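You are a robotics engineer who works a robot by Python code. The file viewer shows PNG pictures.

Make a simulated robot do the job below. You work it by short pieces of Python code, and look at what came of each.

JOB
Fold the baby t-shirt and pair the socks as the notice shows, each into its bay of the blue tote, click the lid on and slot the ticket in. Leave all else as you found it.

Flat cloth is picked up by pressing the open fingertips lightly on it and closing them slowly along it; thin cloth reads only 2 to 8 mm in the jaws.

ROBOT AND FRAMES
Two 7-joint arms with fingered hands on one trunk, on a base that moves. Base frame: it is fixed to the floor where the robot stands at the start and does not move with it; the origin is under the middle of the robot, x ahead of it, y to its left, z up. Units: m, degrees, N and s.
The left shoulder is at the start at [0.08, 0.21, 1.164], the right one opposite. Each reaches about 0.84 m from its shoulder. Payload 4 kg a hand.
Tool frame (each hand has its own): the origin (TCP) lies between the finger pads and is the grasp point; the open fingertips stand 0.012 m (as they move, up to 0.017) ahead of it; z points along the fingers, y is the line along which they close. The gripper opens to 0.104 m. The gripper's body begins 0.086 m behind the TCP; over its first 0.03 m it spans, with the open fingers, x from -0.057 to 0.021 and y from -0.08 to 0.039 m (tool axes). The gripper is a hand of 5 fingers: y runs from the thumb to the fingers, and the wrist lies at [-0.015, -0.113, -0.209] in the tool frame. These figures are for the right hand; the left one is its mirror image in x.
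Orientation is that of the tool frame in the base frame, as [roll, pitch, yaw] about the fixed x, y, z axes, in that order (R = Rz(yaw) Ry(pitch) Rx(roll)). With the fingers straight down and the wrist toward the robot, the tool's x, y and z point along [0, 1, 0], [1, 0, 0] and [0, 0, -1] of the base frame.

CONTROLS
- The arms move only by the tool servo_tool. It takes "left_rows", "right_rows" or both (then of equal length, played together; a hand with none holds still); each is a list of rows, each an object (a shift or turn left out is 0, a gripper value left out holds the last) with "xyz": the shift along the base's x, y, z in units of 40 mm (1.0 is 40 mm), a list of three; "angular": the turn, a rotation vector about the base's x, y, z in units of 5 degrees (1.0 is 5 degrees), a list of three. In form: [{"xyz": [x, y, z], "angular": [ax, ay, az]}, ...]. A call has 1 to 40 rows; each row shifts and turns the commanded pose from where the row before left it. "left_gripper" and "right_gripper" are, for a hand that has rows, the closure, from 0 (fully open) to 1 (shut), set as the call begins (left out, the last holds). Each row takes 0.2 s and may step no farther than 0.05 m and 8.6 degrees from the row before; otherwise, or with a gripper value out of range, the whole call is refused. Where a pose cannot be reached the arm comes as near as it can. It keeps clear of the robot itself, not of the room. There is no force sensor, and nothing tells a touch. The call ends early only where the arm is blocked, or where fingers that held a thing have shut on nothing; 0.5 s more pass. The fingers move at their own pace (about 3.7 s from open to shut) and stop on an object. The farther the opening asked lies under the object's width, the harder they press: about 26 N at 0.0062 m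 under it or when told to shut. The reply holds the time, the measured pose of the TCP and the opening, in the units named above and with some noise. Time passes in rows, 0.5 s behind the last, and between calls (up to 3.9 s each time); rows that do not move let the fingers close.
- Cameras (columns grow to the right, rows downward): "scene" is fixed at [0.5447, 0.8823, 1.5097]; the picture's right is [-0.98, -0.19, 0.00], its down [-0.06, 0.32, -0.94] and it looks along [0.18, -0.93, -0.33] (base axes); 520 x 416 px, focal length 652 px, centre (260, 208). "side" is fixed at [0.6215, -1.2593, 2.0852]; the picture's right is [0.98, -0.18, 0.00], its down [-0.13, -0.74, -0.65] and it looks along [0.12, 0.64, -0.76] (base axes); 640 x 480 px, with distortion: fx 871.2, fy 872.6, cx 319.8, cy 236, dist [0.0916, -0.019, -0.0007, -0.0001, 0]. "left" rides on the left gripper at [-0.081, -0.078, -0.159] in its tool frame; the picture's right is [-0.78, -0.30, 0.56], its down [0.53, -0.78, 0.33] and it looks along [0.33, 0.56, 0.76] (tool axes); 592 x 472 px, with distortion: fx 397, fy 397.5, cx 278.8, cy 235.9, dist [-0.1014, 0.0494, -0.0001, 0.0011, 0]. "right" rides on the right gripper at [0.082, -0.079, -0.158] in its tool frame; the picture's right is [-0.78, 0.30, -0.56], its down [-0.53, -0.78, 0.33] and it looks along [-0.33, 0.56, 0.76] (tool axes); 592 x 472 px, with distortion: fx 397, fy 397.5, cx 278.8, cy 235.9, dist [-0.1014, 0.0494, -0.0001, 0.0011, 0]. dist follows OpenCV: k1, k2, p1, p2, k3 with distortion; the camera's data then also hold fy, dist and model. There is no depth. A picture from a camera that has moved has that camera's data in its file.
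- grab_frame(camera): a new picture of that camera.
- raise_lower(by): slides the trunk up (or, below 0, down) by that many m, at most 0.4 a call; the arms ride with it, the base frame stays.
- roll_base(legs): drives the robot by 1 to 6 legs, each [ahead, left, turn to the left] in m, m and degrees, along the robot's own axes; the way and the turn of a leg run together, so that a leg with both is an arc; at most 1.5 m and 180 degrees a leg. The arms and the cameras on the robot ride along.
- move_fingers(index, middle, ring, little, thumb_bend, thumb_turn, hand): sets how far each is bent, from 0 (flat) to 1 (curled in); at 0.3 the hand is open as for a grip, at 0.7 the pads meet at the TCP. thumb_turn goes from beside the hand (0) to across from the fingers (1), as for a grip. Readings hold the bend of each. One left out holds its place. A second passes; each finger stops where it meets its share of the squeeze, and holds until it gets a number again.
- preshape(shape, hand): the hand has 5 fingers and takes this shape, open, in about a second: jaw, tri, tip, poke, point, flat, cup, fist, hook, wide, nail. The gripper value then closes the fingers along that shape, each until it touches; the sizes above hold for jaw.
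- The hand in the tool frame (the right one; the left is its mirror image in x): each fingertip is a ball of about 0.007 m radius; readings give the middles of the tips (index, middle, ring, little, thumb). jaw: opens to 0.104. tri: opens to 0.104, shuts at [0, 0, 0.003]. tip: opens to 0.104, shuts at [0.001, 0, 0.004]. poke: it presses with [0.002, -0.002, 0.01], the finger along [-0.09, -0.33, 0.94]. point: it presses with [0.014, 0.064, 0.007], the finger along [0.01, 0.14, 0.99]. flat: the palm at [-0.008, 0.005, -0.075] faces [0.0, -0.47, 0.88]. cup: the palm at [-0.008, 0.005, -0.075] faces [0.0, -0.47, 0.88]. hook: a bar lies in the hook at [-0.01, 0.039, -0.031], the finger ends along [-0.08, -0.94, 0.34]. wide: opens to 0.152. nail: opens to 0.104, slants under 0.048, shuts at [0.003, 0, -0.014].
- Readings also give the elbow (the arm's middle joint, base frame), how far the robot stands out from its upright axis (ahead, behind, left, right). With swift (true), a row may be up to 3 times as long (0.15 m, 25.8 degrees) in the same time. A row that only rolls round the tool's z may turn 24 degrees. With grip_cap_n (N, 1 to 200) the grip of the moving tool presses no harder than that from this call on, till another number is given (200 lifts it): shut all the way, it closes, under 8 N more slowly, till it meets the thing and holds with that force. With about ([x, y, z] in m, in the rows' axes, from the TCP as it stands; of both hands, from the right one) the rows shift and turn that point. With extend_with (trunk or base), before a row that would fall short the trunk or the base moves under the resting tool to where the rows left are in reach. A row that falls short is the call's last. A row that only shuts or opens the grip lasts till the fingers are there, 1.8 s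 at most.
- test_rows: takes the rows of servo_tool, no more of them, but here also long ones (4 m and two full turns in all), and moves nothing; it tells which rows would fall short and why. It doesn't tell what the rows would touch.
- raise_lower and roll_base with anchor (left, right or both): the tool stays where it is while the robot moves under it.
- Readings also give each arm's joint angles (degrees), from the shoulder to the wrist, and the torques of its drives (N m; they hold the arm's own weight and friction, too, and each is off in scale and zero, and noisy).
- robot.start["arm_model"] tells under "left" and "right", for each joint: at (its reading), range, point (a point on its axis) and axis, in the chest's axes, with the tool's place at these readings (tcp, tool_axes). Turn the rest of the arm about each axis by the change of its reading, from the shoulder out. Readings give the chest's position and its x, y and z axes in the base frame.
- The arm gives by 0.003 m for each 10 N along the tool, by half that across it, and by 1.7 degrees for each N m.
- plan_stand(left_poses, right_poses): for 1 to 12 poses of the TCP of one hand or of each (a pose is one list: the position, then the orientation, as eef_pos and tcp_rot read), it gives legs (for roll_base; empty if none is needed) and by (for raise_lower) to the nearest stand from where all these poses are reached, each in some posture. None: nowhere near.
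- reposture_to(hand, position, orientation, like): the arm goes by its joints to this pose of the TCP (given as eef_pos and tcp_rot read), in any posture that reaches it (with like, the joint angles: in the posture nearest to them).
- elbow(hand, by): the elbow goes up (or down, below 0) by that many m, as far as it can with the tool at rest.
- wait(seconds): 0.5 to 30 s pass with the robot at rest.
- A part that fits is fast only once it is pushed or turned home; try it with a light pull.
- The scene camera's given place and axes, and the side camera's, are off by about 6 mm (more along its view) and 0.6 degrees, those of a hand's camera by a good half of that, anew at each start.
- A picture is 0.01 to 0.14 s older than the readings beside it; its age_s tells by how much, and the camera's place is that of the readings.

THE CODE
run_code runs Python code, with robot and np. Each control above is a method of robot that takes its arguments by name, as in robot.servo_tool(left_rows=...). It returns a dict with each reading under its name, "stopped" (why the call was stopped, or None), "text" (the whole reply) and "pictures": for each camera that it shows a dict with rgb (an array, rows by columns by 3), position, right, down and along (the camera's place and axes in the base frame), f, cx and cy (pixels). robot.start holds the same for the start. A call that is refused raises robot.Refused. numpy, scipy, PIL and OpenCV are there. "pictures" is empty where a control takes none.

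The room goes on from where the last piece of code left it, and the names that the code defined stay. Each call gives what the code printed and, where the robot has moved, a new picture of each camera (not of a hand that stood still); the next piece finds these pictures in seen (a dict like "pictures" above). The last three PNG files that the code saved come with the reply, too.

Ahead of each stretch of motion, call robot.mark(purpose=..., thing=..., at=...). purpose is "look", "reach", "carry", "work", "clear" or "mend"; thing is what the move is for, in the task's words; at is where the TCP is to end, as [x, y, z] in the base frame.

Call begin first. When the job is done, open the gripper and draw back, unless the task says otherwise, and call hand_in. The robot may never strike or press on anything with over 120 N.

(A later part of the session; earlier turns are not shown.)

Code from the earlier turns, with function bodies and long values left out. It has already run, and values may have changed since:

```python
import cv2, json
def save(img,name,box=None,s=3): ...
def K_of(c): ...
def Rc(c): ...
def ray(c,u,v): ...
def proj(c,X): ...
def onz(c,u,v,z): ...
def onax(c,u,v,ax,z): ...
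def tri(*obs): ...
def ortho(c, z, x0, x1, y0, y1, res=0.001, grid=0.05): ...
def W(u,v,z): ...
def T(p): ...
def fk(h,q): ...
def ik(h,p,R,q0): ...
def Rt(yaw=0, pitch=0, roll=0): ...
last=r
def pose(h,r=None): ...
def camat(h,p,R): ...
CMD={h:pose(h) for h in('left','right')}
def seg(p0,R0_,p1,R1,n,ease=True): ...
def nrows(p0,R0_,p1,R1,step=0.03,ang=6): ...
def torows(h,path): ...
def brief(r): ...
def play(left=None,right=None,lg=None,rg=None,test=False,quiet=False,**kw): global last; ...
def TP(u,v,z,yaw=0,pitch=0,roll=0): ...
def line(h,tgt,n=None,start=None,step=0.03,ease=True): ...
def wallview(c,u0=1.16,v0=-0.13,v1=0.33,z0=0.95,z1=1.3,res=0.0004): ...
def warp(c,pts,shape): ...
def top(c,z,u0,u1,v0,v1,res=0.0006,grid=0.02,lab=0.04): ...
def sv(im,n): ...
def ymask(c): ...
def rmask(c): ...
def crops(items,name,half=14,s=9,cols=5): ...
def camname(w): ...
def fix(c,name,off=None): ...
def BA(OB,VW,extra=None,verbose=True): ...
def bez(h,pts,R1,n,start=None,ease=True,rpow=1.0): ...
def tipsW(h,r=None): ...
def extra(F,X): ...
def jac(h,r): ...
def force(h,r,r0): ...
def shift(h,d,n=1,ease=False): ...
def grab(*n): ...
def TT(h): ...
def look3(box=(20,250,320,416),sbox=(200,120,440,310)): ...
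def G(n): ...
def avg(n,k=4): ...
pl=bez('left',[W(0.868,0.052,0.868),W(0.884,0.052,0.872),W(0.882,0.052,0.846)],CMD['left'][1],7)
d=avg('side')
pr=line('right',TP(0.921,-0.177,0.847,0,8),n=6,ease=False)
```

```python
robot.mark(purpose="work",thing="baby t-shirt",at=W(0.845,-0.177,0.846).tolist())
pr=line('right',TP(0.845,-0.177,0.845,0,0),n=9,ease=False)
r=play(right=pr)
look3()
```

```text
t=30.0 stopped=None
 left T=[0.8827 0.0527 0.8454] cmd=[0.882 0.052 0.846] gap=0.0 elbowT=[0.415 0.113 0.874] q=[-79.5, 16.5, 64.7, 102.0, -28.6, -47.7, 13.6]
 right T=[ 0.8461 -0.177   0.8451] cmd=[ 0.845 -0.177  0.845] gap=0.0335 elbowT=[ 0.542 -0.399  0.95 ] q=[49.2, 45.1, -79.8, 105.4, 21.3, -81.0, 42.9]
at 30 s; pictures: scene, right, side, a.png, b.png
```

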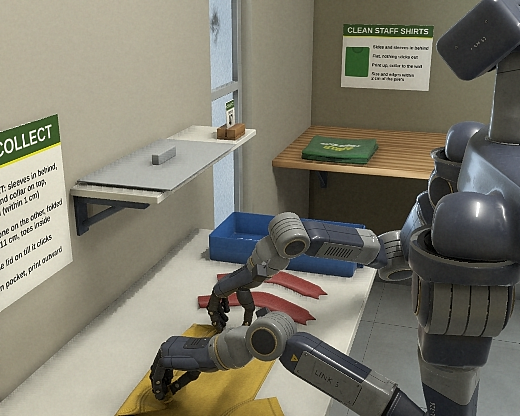

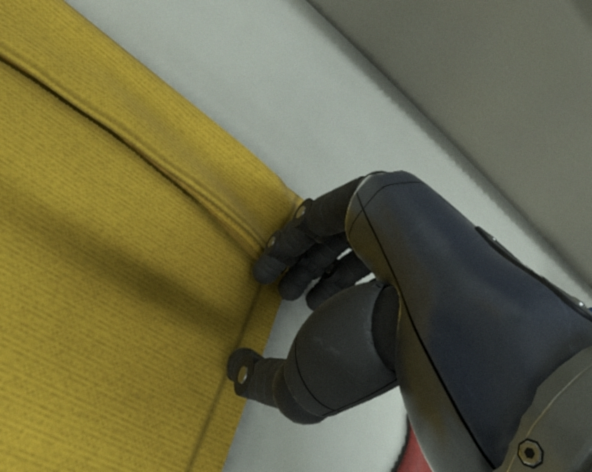

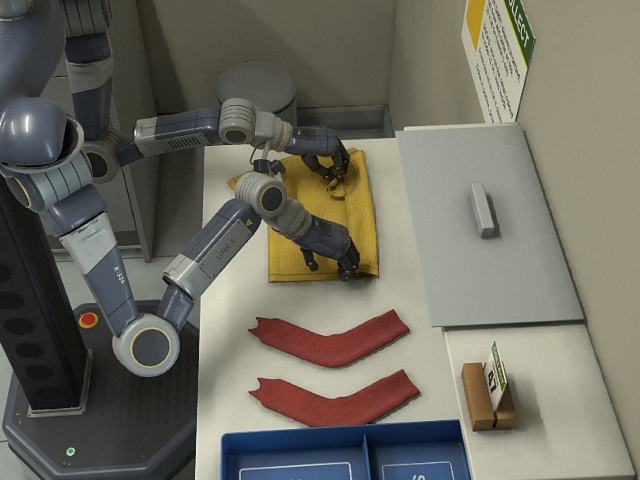

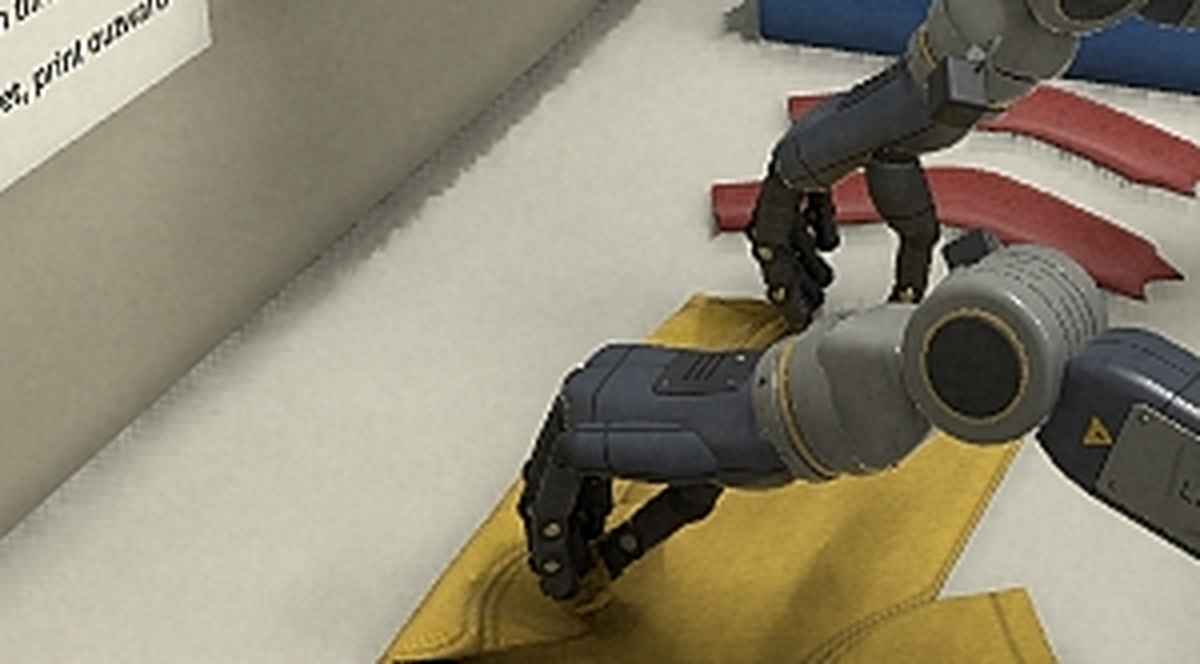

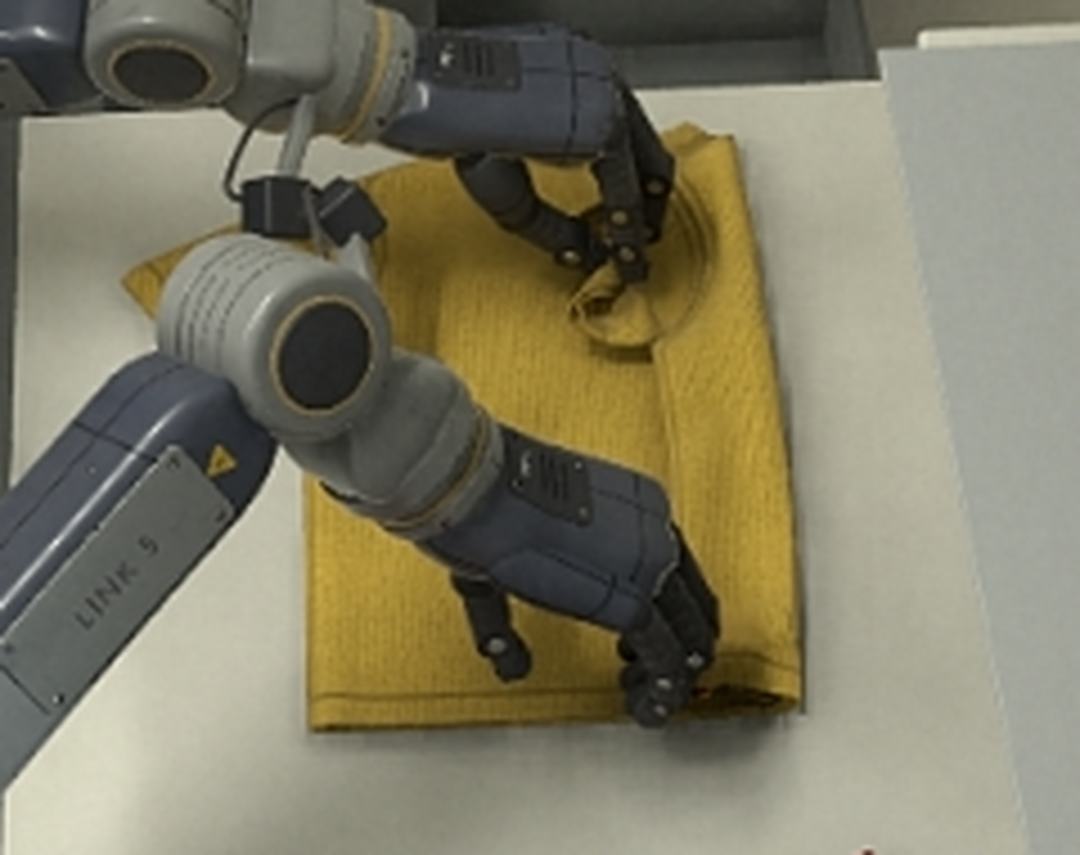

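```python
robot.mark(purpose="work",thing="baby t-shirt",at=W(0.775,0.045,0.846).tolist())
a=TP(0.865,0.050,0.847,0,8);b=TP(0.775,0.043,0.846,0,0)
pl=line('left',a,n=6,ease=False);pl+=line('left',b,n=10,start=a,ease=False)
pr=bez('right',[W(0.83,-0.18,0.87),W(0.76,-0.18,0.862)],TP(0,0,0)[1],16)
t=play(left=pl,right=pr,test=True)
if 'every row is in reach' in t['text']:
    r=play(left=pl,right=pr,lg=0.65,rg=0.65)
    look3()
    d=avg('side');sv(top(d,0.826,0.62,1.04,-0.26,0.2,res=0.0004),'c.png')
```

```text
every row is in reach
left fingertips at the last pose, as now bent (base frame): [[0.779, -0.051, 0.841], [0.78, -0.035, 0.841], [0.779, -0.015, 0.845], [0.783, -0.001, 0.858], [0.768, -0.042, 0.843]]
right fingertips at the last pose, as now bent (base frame): [[0.762, -0.259, 0.858], [0.76, -0.276, 0.858], [0.758, -0.292, 0.862], [0.758, -0.308, 0.874], [0.712, -0.26, 0.859]]
t=33.5 stopped=None
 left T=[0.7753 0.0434 0.8456] cmd=[0.775 0.043 0.846] gap=0.0375 elbowT=[0.412 0.079 0.886] q=[-84.1, 23.5, 66.1, 113.3, -28.8, -83.8, 5.7]
 right T=[ 0.7616 -0.1796  0.8624] cmd=[ 0.76  -0.18   0.862] gap=0.0356 elbowT=[ 0.487 -0.405  0.932] q=[63.3, 39.0, -90.7, 123.7, 16.2, -89.5, 43.9]
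at 34 s; pictures: scene, right, left, side, a.png, b.png, c.png
```

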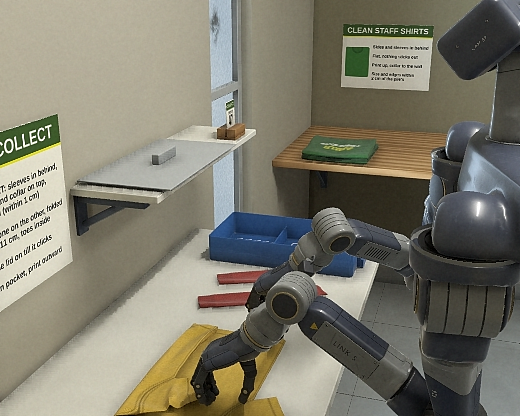

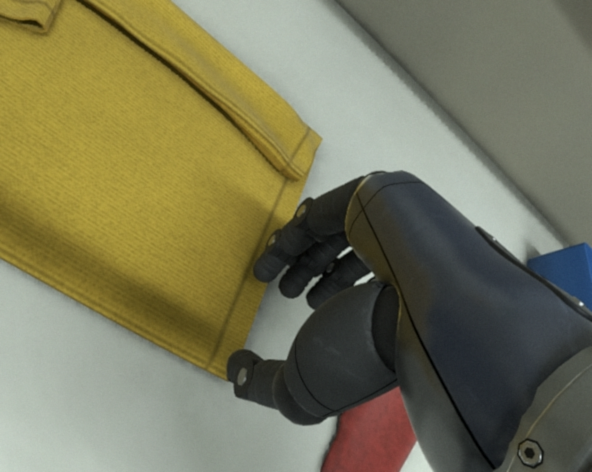

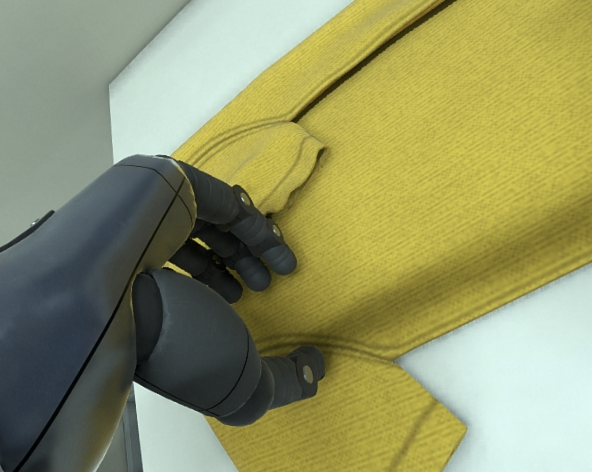

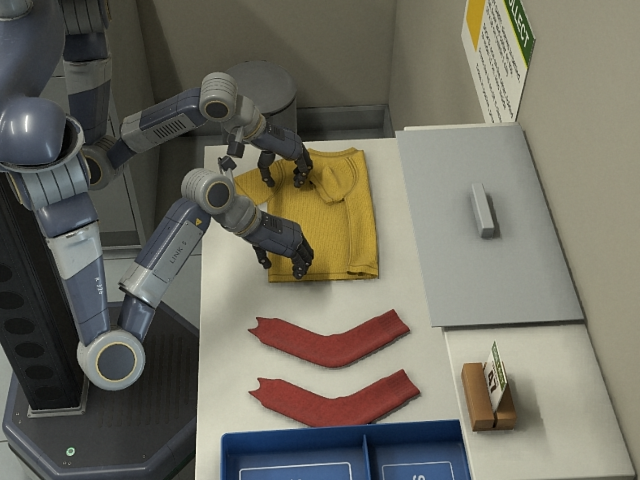

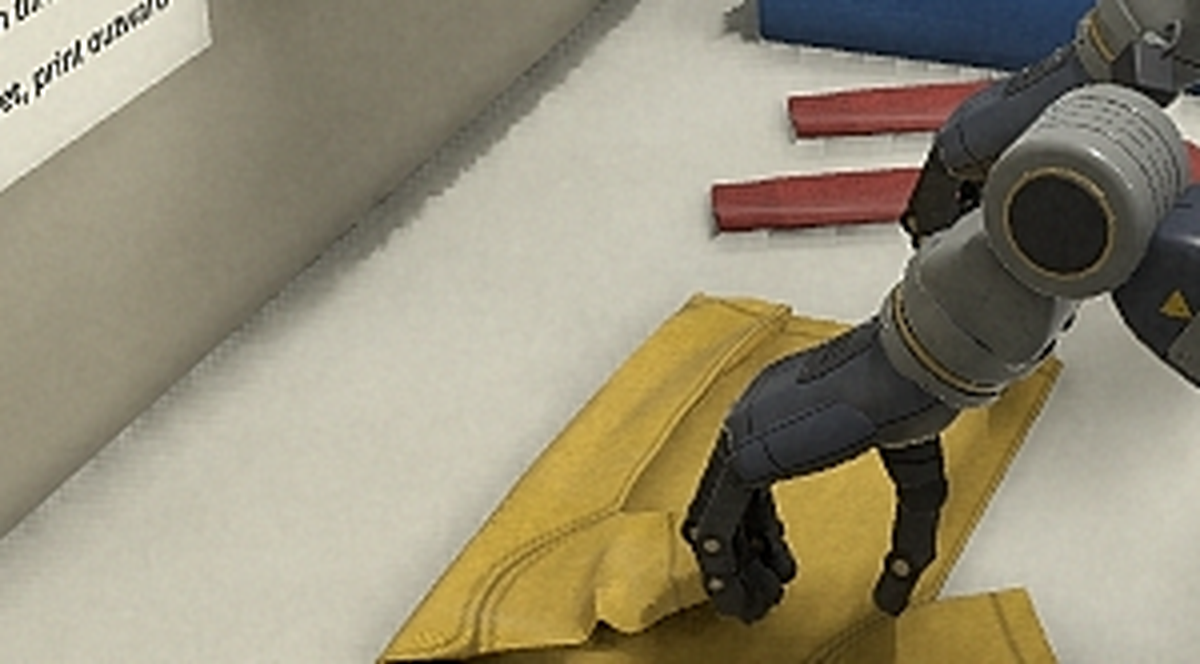

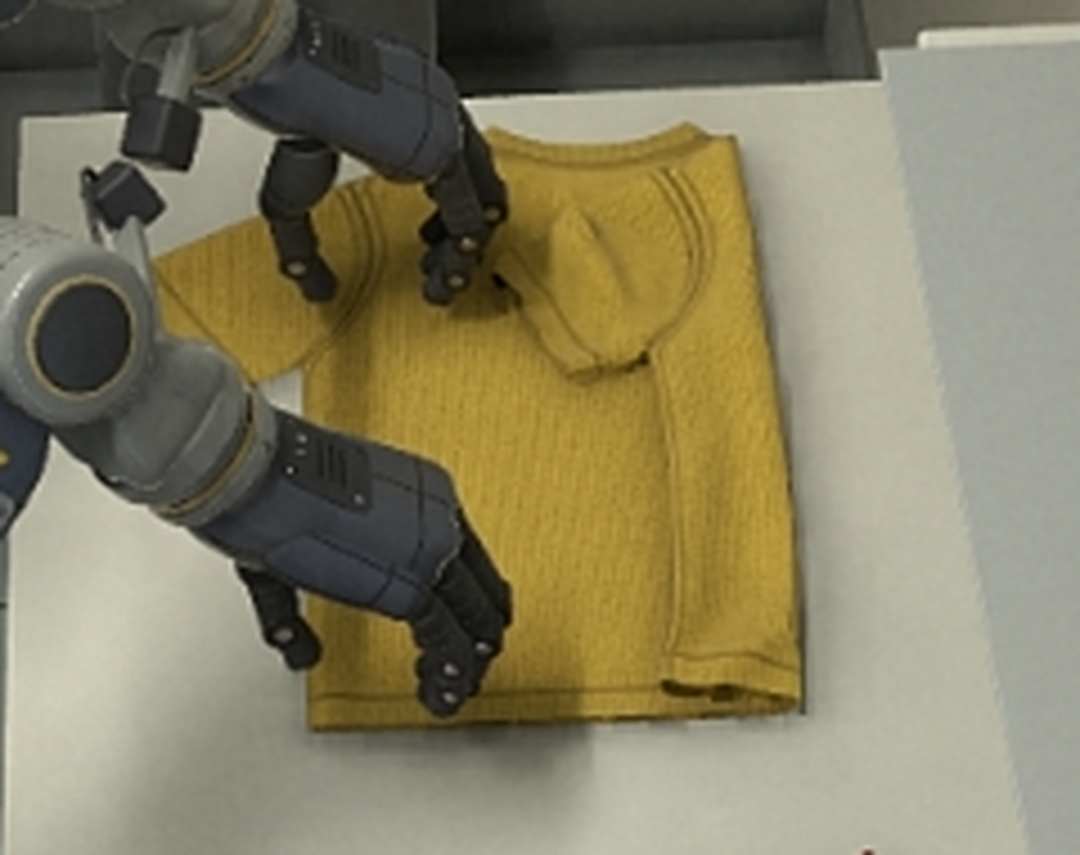

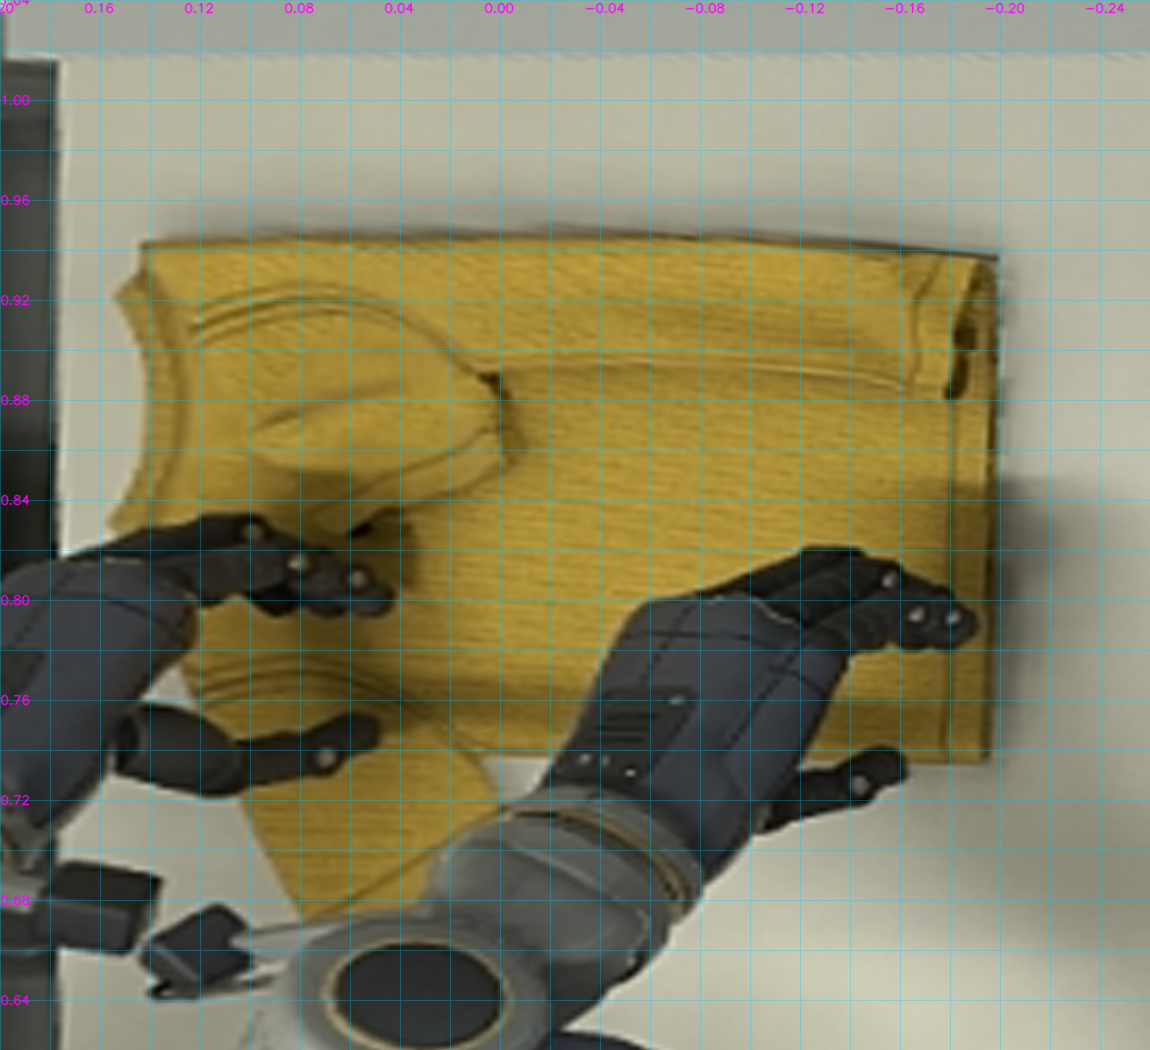

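```python
robot.mark(purpose="reach",thing="baby t-shirt",at=W(0.686,0.06,0.83).tolist())
pl=bez('left',[W(0.73,0.052,0.862),W(0.686,0.060,0.86),W(0.686,0.060,0.838)],TP(0,0,0)[1],9)
pr=line('right',TP(0.760,-0.178,0.838),n=9)
pl+=line('left',TP(0.686,0.060,0.830),n=3,start=pl[-1],ease=False);pr+=line('right',TP(0.760,-0.178,0.830),n=3,start=pr[-1],ease=False)
t=play(left=pl,right=pr,test=True)
if 'every row is in reach' in t['text']:
    r=play(left=pl,right=pr)
    if abs(r['left_eef_pos'][2]-0.833)<0.0025 and abs(r['right_eef_pos'][2]-0.833)<0.0025:
        a,b=G('left'),G('right');sv(np.hstack([a['rgb'],b['rgb']]),'c.png')
        pl=shift('left',(0.014,0,0),7);pr=shift('right',(0.014,0,0),7)
        r=play(left=pl+[pl[-1]]*2,right=pr+[pr[-1]]*2,lg=1,rg=1)
```

```text
every row is in reach
left fingertips at the last pose, as now bent (base frame): [[0.714, -0.024, 0.825], [0.716, -0.007, 0.825], [0.719, 0.009, 0.829], [0.722, 0.024, 0.841], [0.663, -0.013, 0.827]]
right fingertips at the last pose, as now bent (base frame): [[0.763, -0.257, 0.826], [0.761, -0.274, 0.826], [0.759, -0.29, 0.83], [0.76, -0.306, 0.842], [0.711, -0.258, 0.827]]
t=36.2 stopped=None
 left T=[0.6865 0.061  0.8328] cmd=[0.686 0.06  0.83 ] gap=0.0378 elbowT=[0.4   0.257 0.872] q=[-85.5, -9.9, 44.3, 127.9, -17.5, -92.0, 38.3]
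 right T=[ 0.7611 -0.1776  0.8329] cmd=[ 0.76  -0.178  0.83 ] gap=0.0359 elbowT=[ 0.467 -0.403  0.925] q=[68.7, 36.5, -98.7, 121.1, 11.7, -83.4, 44.0]
t=38.5 stopped=None
 left T=[0.7013 0.0608 0.8334] cmd=[0.7  0.06 0.83] gap=0.0 elbowT=[0.399 0.234 0.867] q=[-84.1, -5.7, 47.0, 125.8, -17.7, -91.4, 33.1]
 right T=[ 0.7749 -0.1775  0.8331] cmd=[ 0.774 -0.178  0.83 ] gap=0.0 elbowT=[ 0.479 -0.401  0.926] q=[64.9, 37.1, -94.5, 118.5, 13.3, -83.2, 43.3]
at 39 s; pictures: scene, right, left, side, c.png
```

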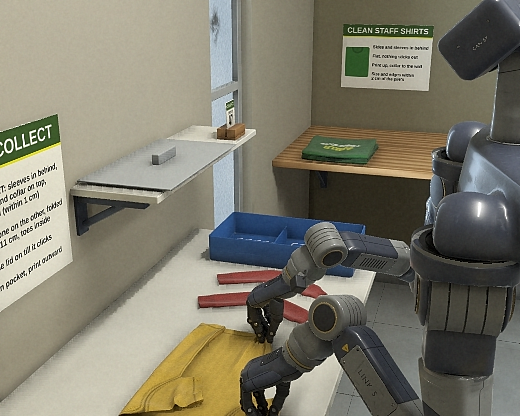

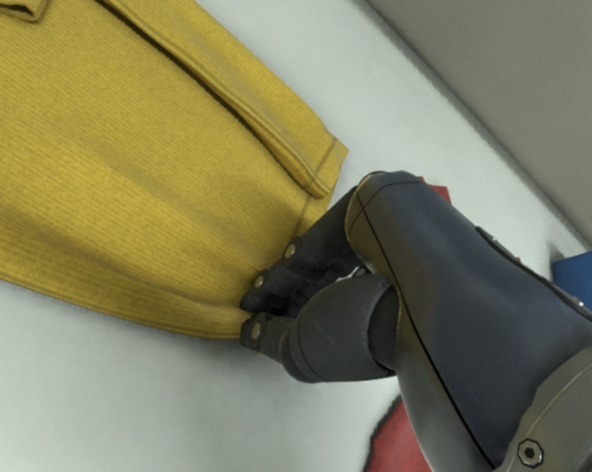

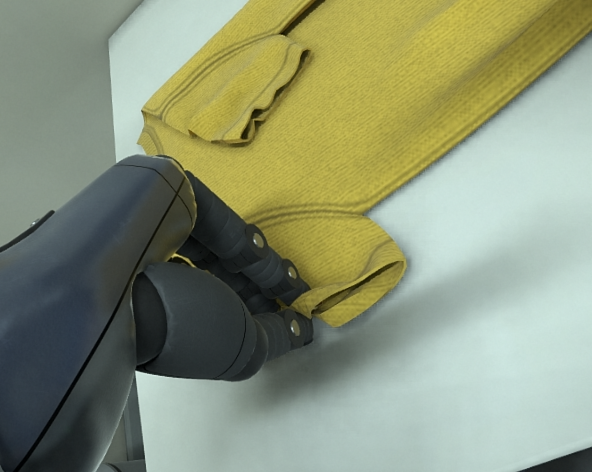

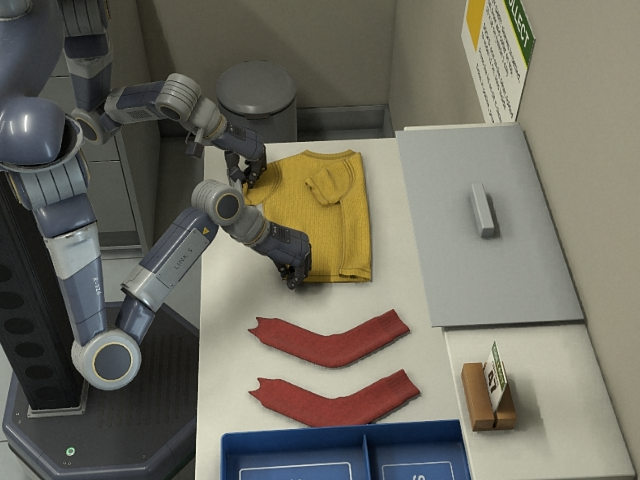

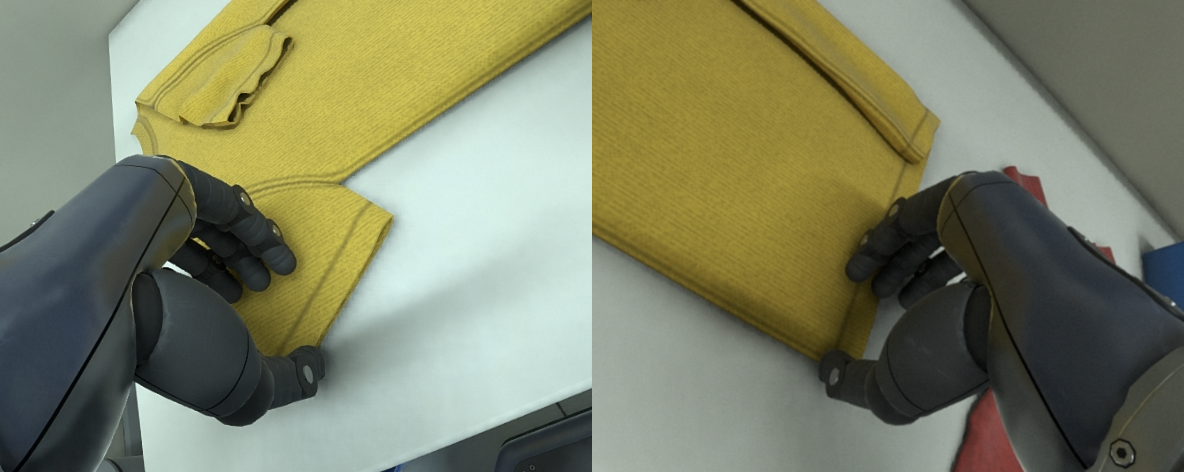

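```python
d=avg('side');sv(top(d,0.826,0.62,1.04,-0.26,0.2,res=0.0004),'c.png')
a,b=G('left'),G('right')
sv(np.hstack([cv2.resize(a['rgb'][180:420,190:430],None,fx=2.7,fy=2.7,interpolation=cv2.INTER_CUBIC),cv2.resize(b['rgb'][200:440,130:370],None,fx=2.7,fy=2.7,interpolation=cv2.INTER_CUBIC)]),'a.png')
print(last['left_fingertips'],last['right_fingertips'])
```

```text
[[-0.0066, 0.004, 0.0047], [0.0115, 0.0033, 0.0042], [0.0276, -0.0006, 0.0005], [0.0431, 0.0013, -0.0119], [-0.0003, -0.0102, 0.0044]] [[0.005, 0.0038, 0.005], [-0.0109, 0.0021, 0.0034], [-0.0265, 0.0, -0.0007], [-0.0436, 0.0011, -0.0121], [-0.0004, -0.0075, 0.0044]]
at 39 s; pictures: c.png, a.png
```

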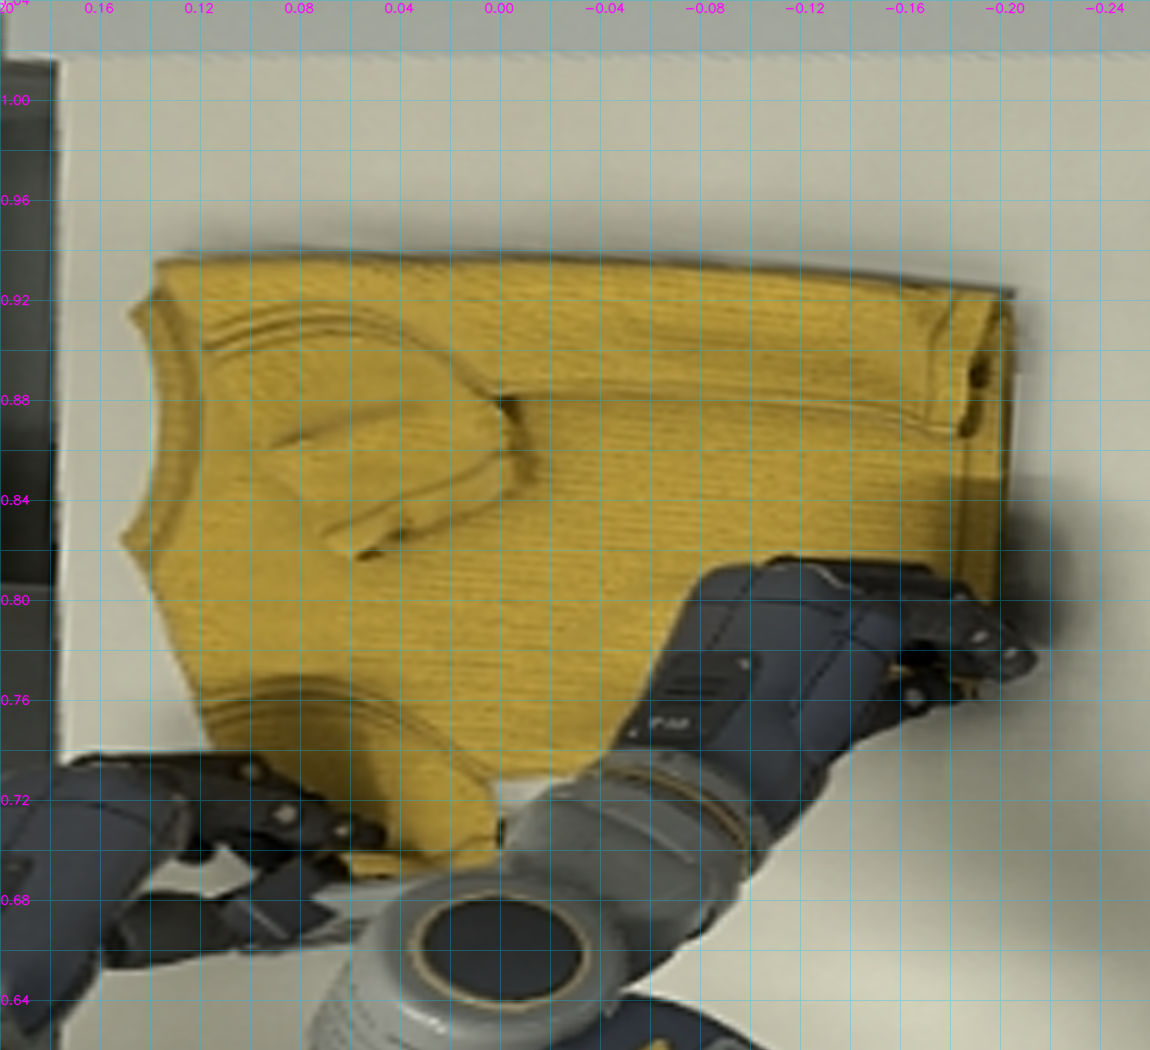

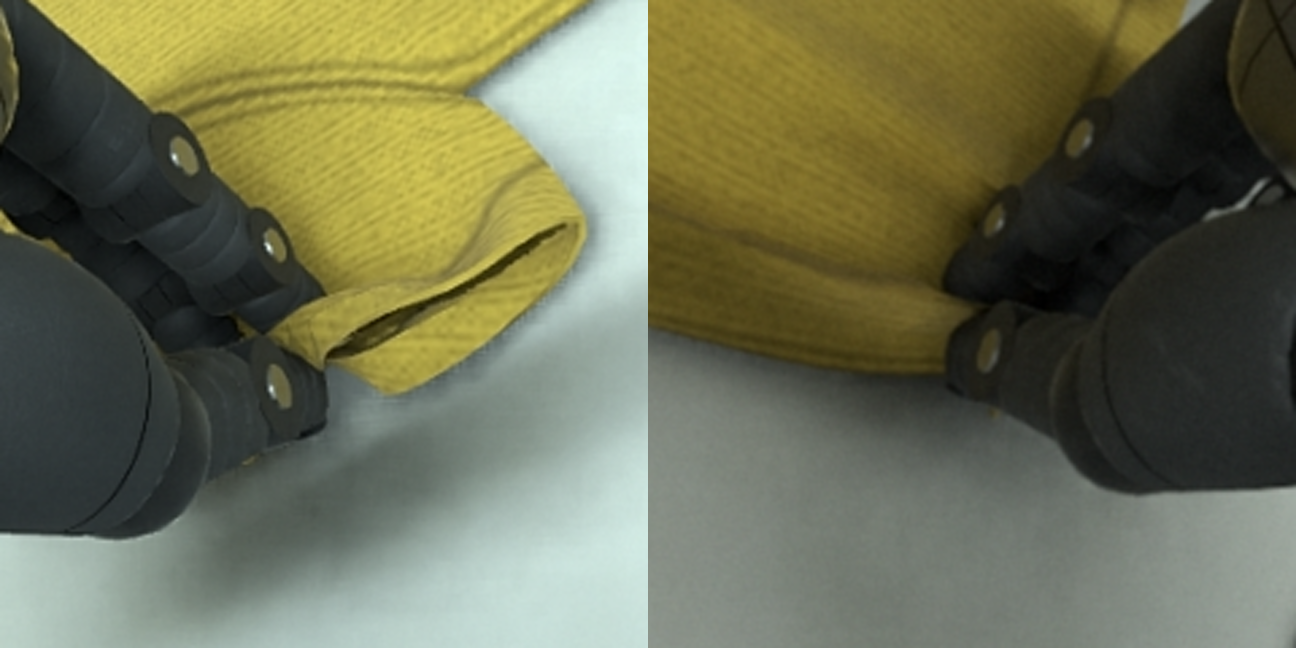

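```python
robot.mark(purpose="work",thing="baby t-shirt",at=W(0.848,0.056,0.856).tolist())
pl=bez('left',[W(0.71,0.06,0.885),W(0.78,0.058,0.92),W(0.84,0.056,0.895),W(0.848,0.056,0.856)],TP(0,0,0,0,-12)[1],16)
pr=bez('right',[W(0.774,-0.178,0.844),W(0.779,-0.178,0.843)],TP(0,0,0,0,-8)[1],16)
t=play(left=pl,right=pr,test=True)
if 'every row is in reach' in t['text']:
    r=play(left=pl,right=pr)
    look3()
    d=avg('side');sv(top(d,0.826,0.62,1.04,-0.26,0.2,res=0.0004),'c.png')
```

```text
every row is in reach
left fingertips at the last pose, as now bent (base frame): [[0.853, -0.044, 0.85], [0.854, -0.027, 0.851], [0.852, -0.009, 0.855], [0.86, 0.005, 0.867], [0.842, -0.036, 0.853]]
right fingertips at the last pose, as now bent (base frame): [[0.76, -0.257, 0.837], [0.756, -0.274, 0.838], [0.753, -0.289, 0.843], [0.754, -0.305, 0.854], [0.748, -0.262, 0.84]]
t=42.9 stopped=None
 left T=[0.8489 0.0563 0.8557] cmd=[0.848 0.056 0.856] gap=0.0 elbowT=[0.523 0.035 0.931] q=[-52.0, 41.4, 48.4, 92.1, -31.6, -92.7, -5.0]
 right T=[ 0.7801 -0.1774  0.8429] cmd=[ 0.779 -0.178  0.843] gap=0.0 elbowT=[ 0.52  -0.399  0.939] q=[53.8, 41.9, -81.9, 113.6, 24.9, -92.1, 42.5]
at 43 s; pictures: scene, right, left, side, a.png, b.png, c.png
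```

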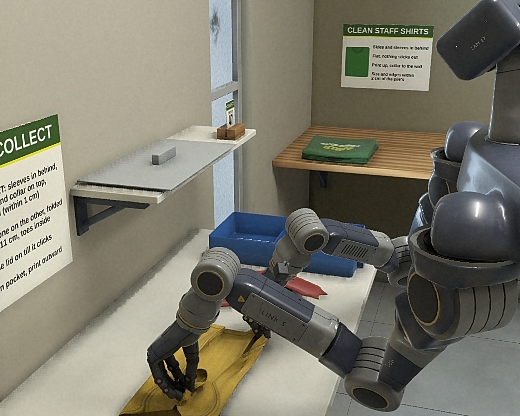

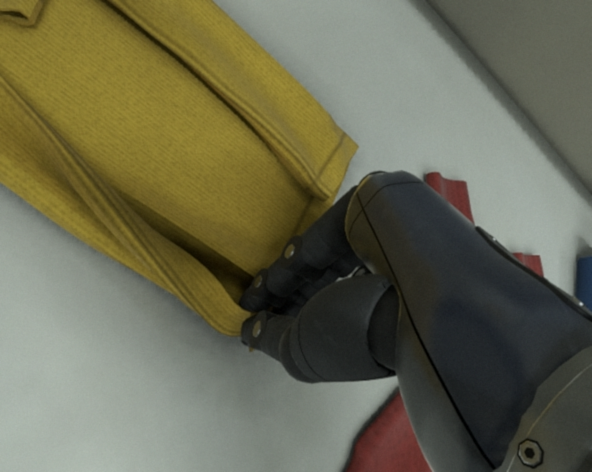

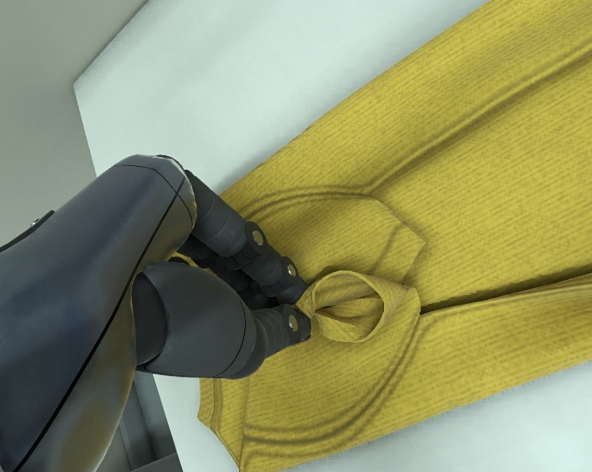

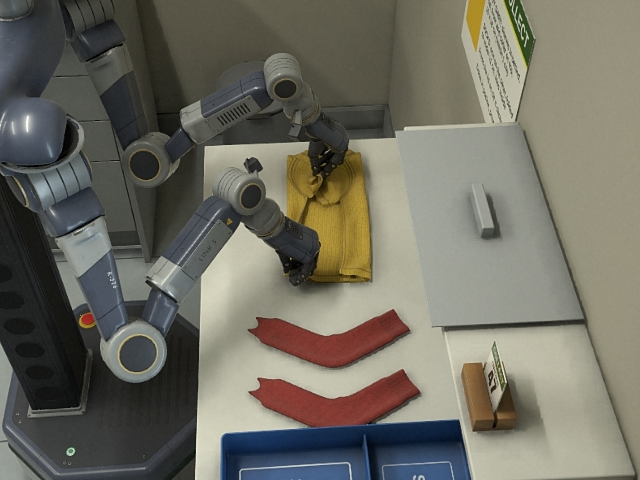

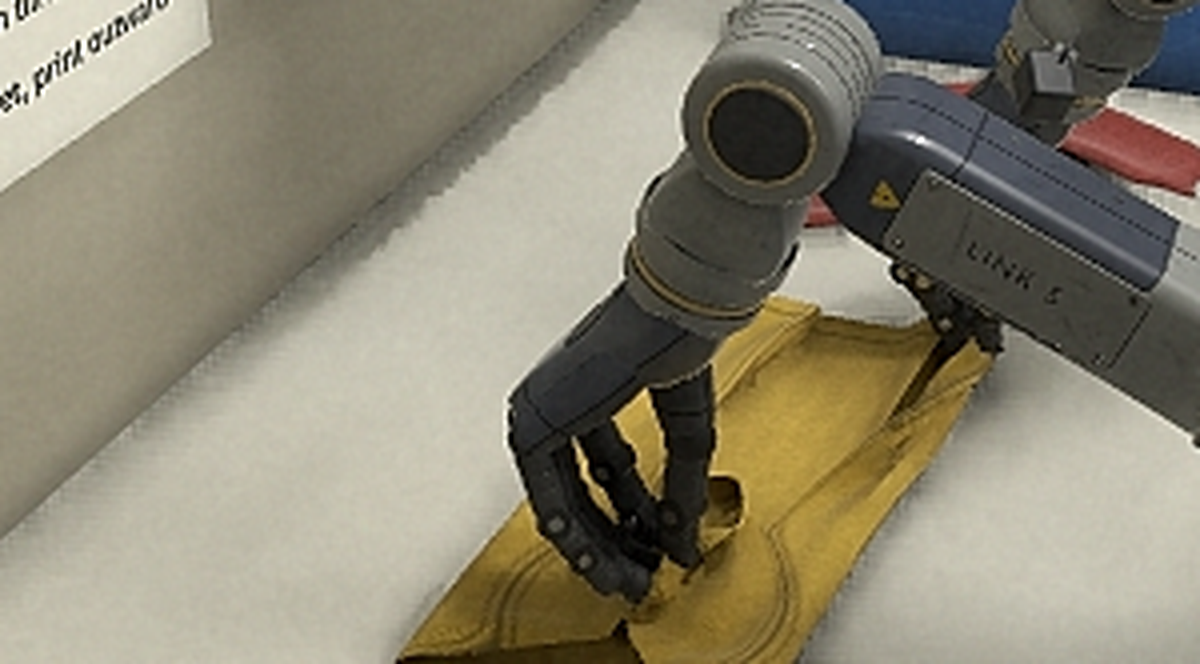

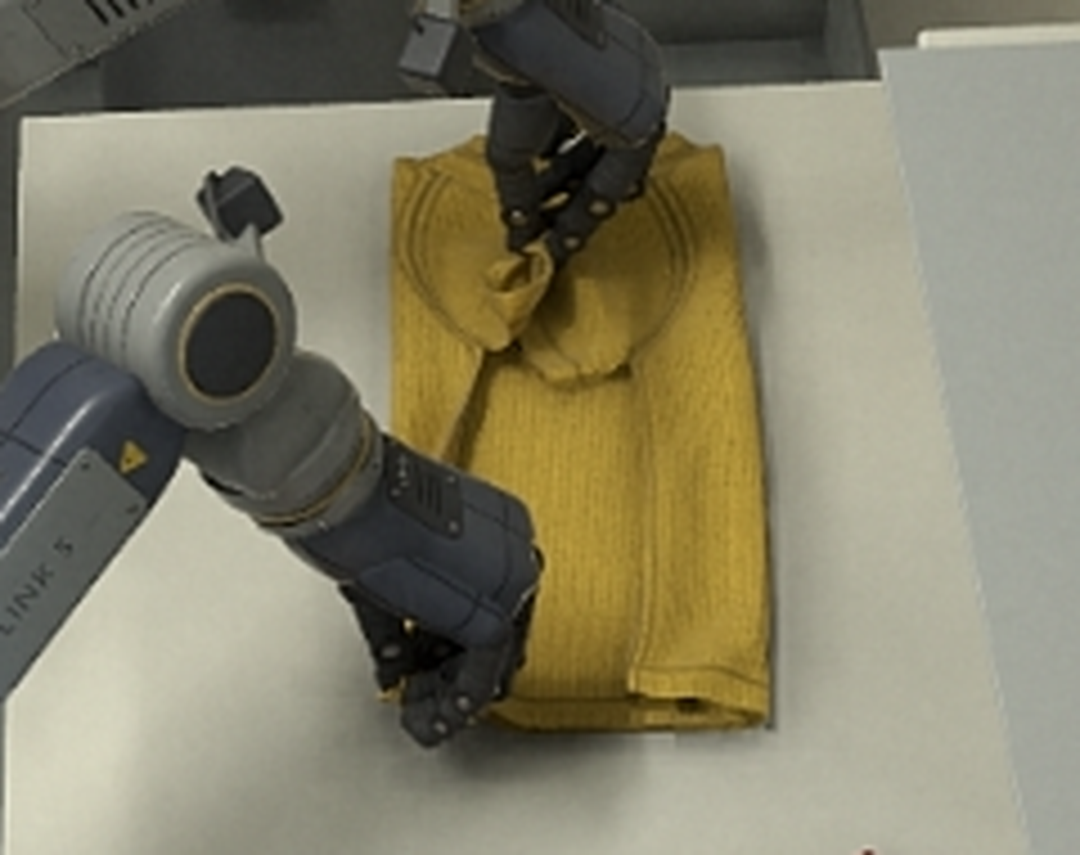

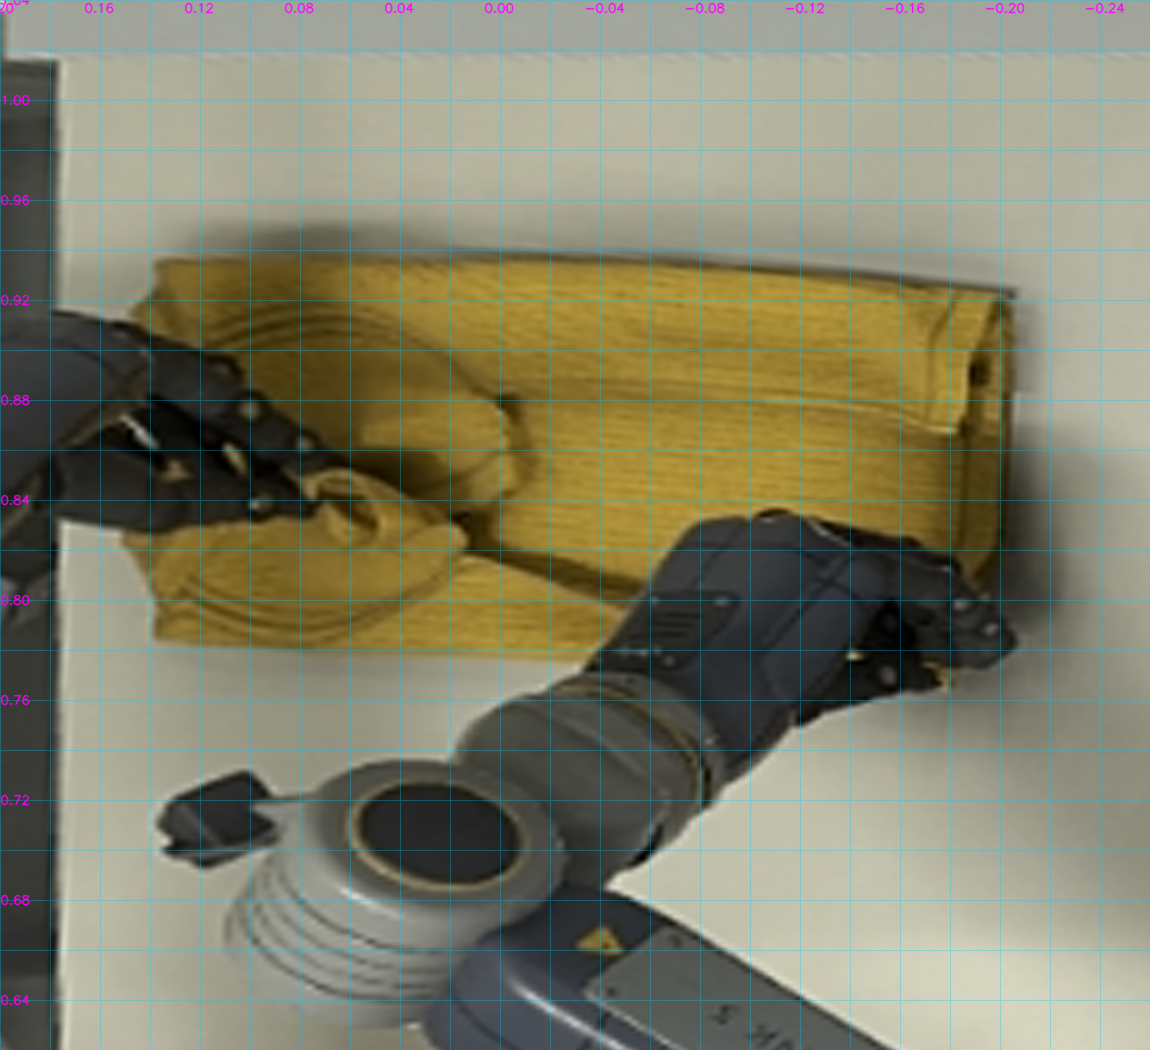

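```python
robot.mark(purpose="work",thing="baby t-shirt",at=W(0.866,0.06,0.855).tolist())
pl=line('left',TP(0.866,0.060,0.856,0,-12),n=6)
pr=line('right',TP(0.796,-0.178,0.845,0,-4),n=6,ease=False)
r=play(left=pl,right=pr,rg=0.68)
look3()
d=avg('side');sv(top(d,0.826,0.62,1.04,-0.26,0.2,res=0.0004),'c.png')
```

```text
t=44.8 stopped=None
 left T=[0.867  0.0606 0.8558] cmd=[0.866 0.06  0.856] gap=0.0 elbowT=[0.537 0.034 0.938] q=[-48.9, 43.6, 47.7, 88.2, -31.9, -91.1, -5.9]
 right T=[ 0.7971 -0.1773  0.8447] cmd=[ 0.796 -0.178  0.845] gap=0.0321 elbowT=[ 0.52  -0.401  0.941] q=[54.3, 42.3, -83.1, 113.0, 22.3, -87.8, 43.1]
at 45 s; pictures: scene, right, left, side, a.png, b.png, c.png
```

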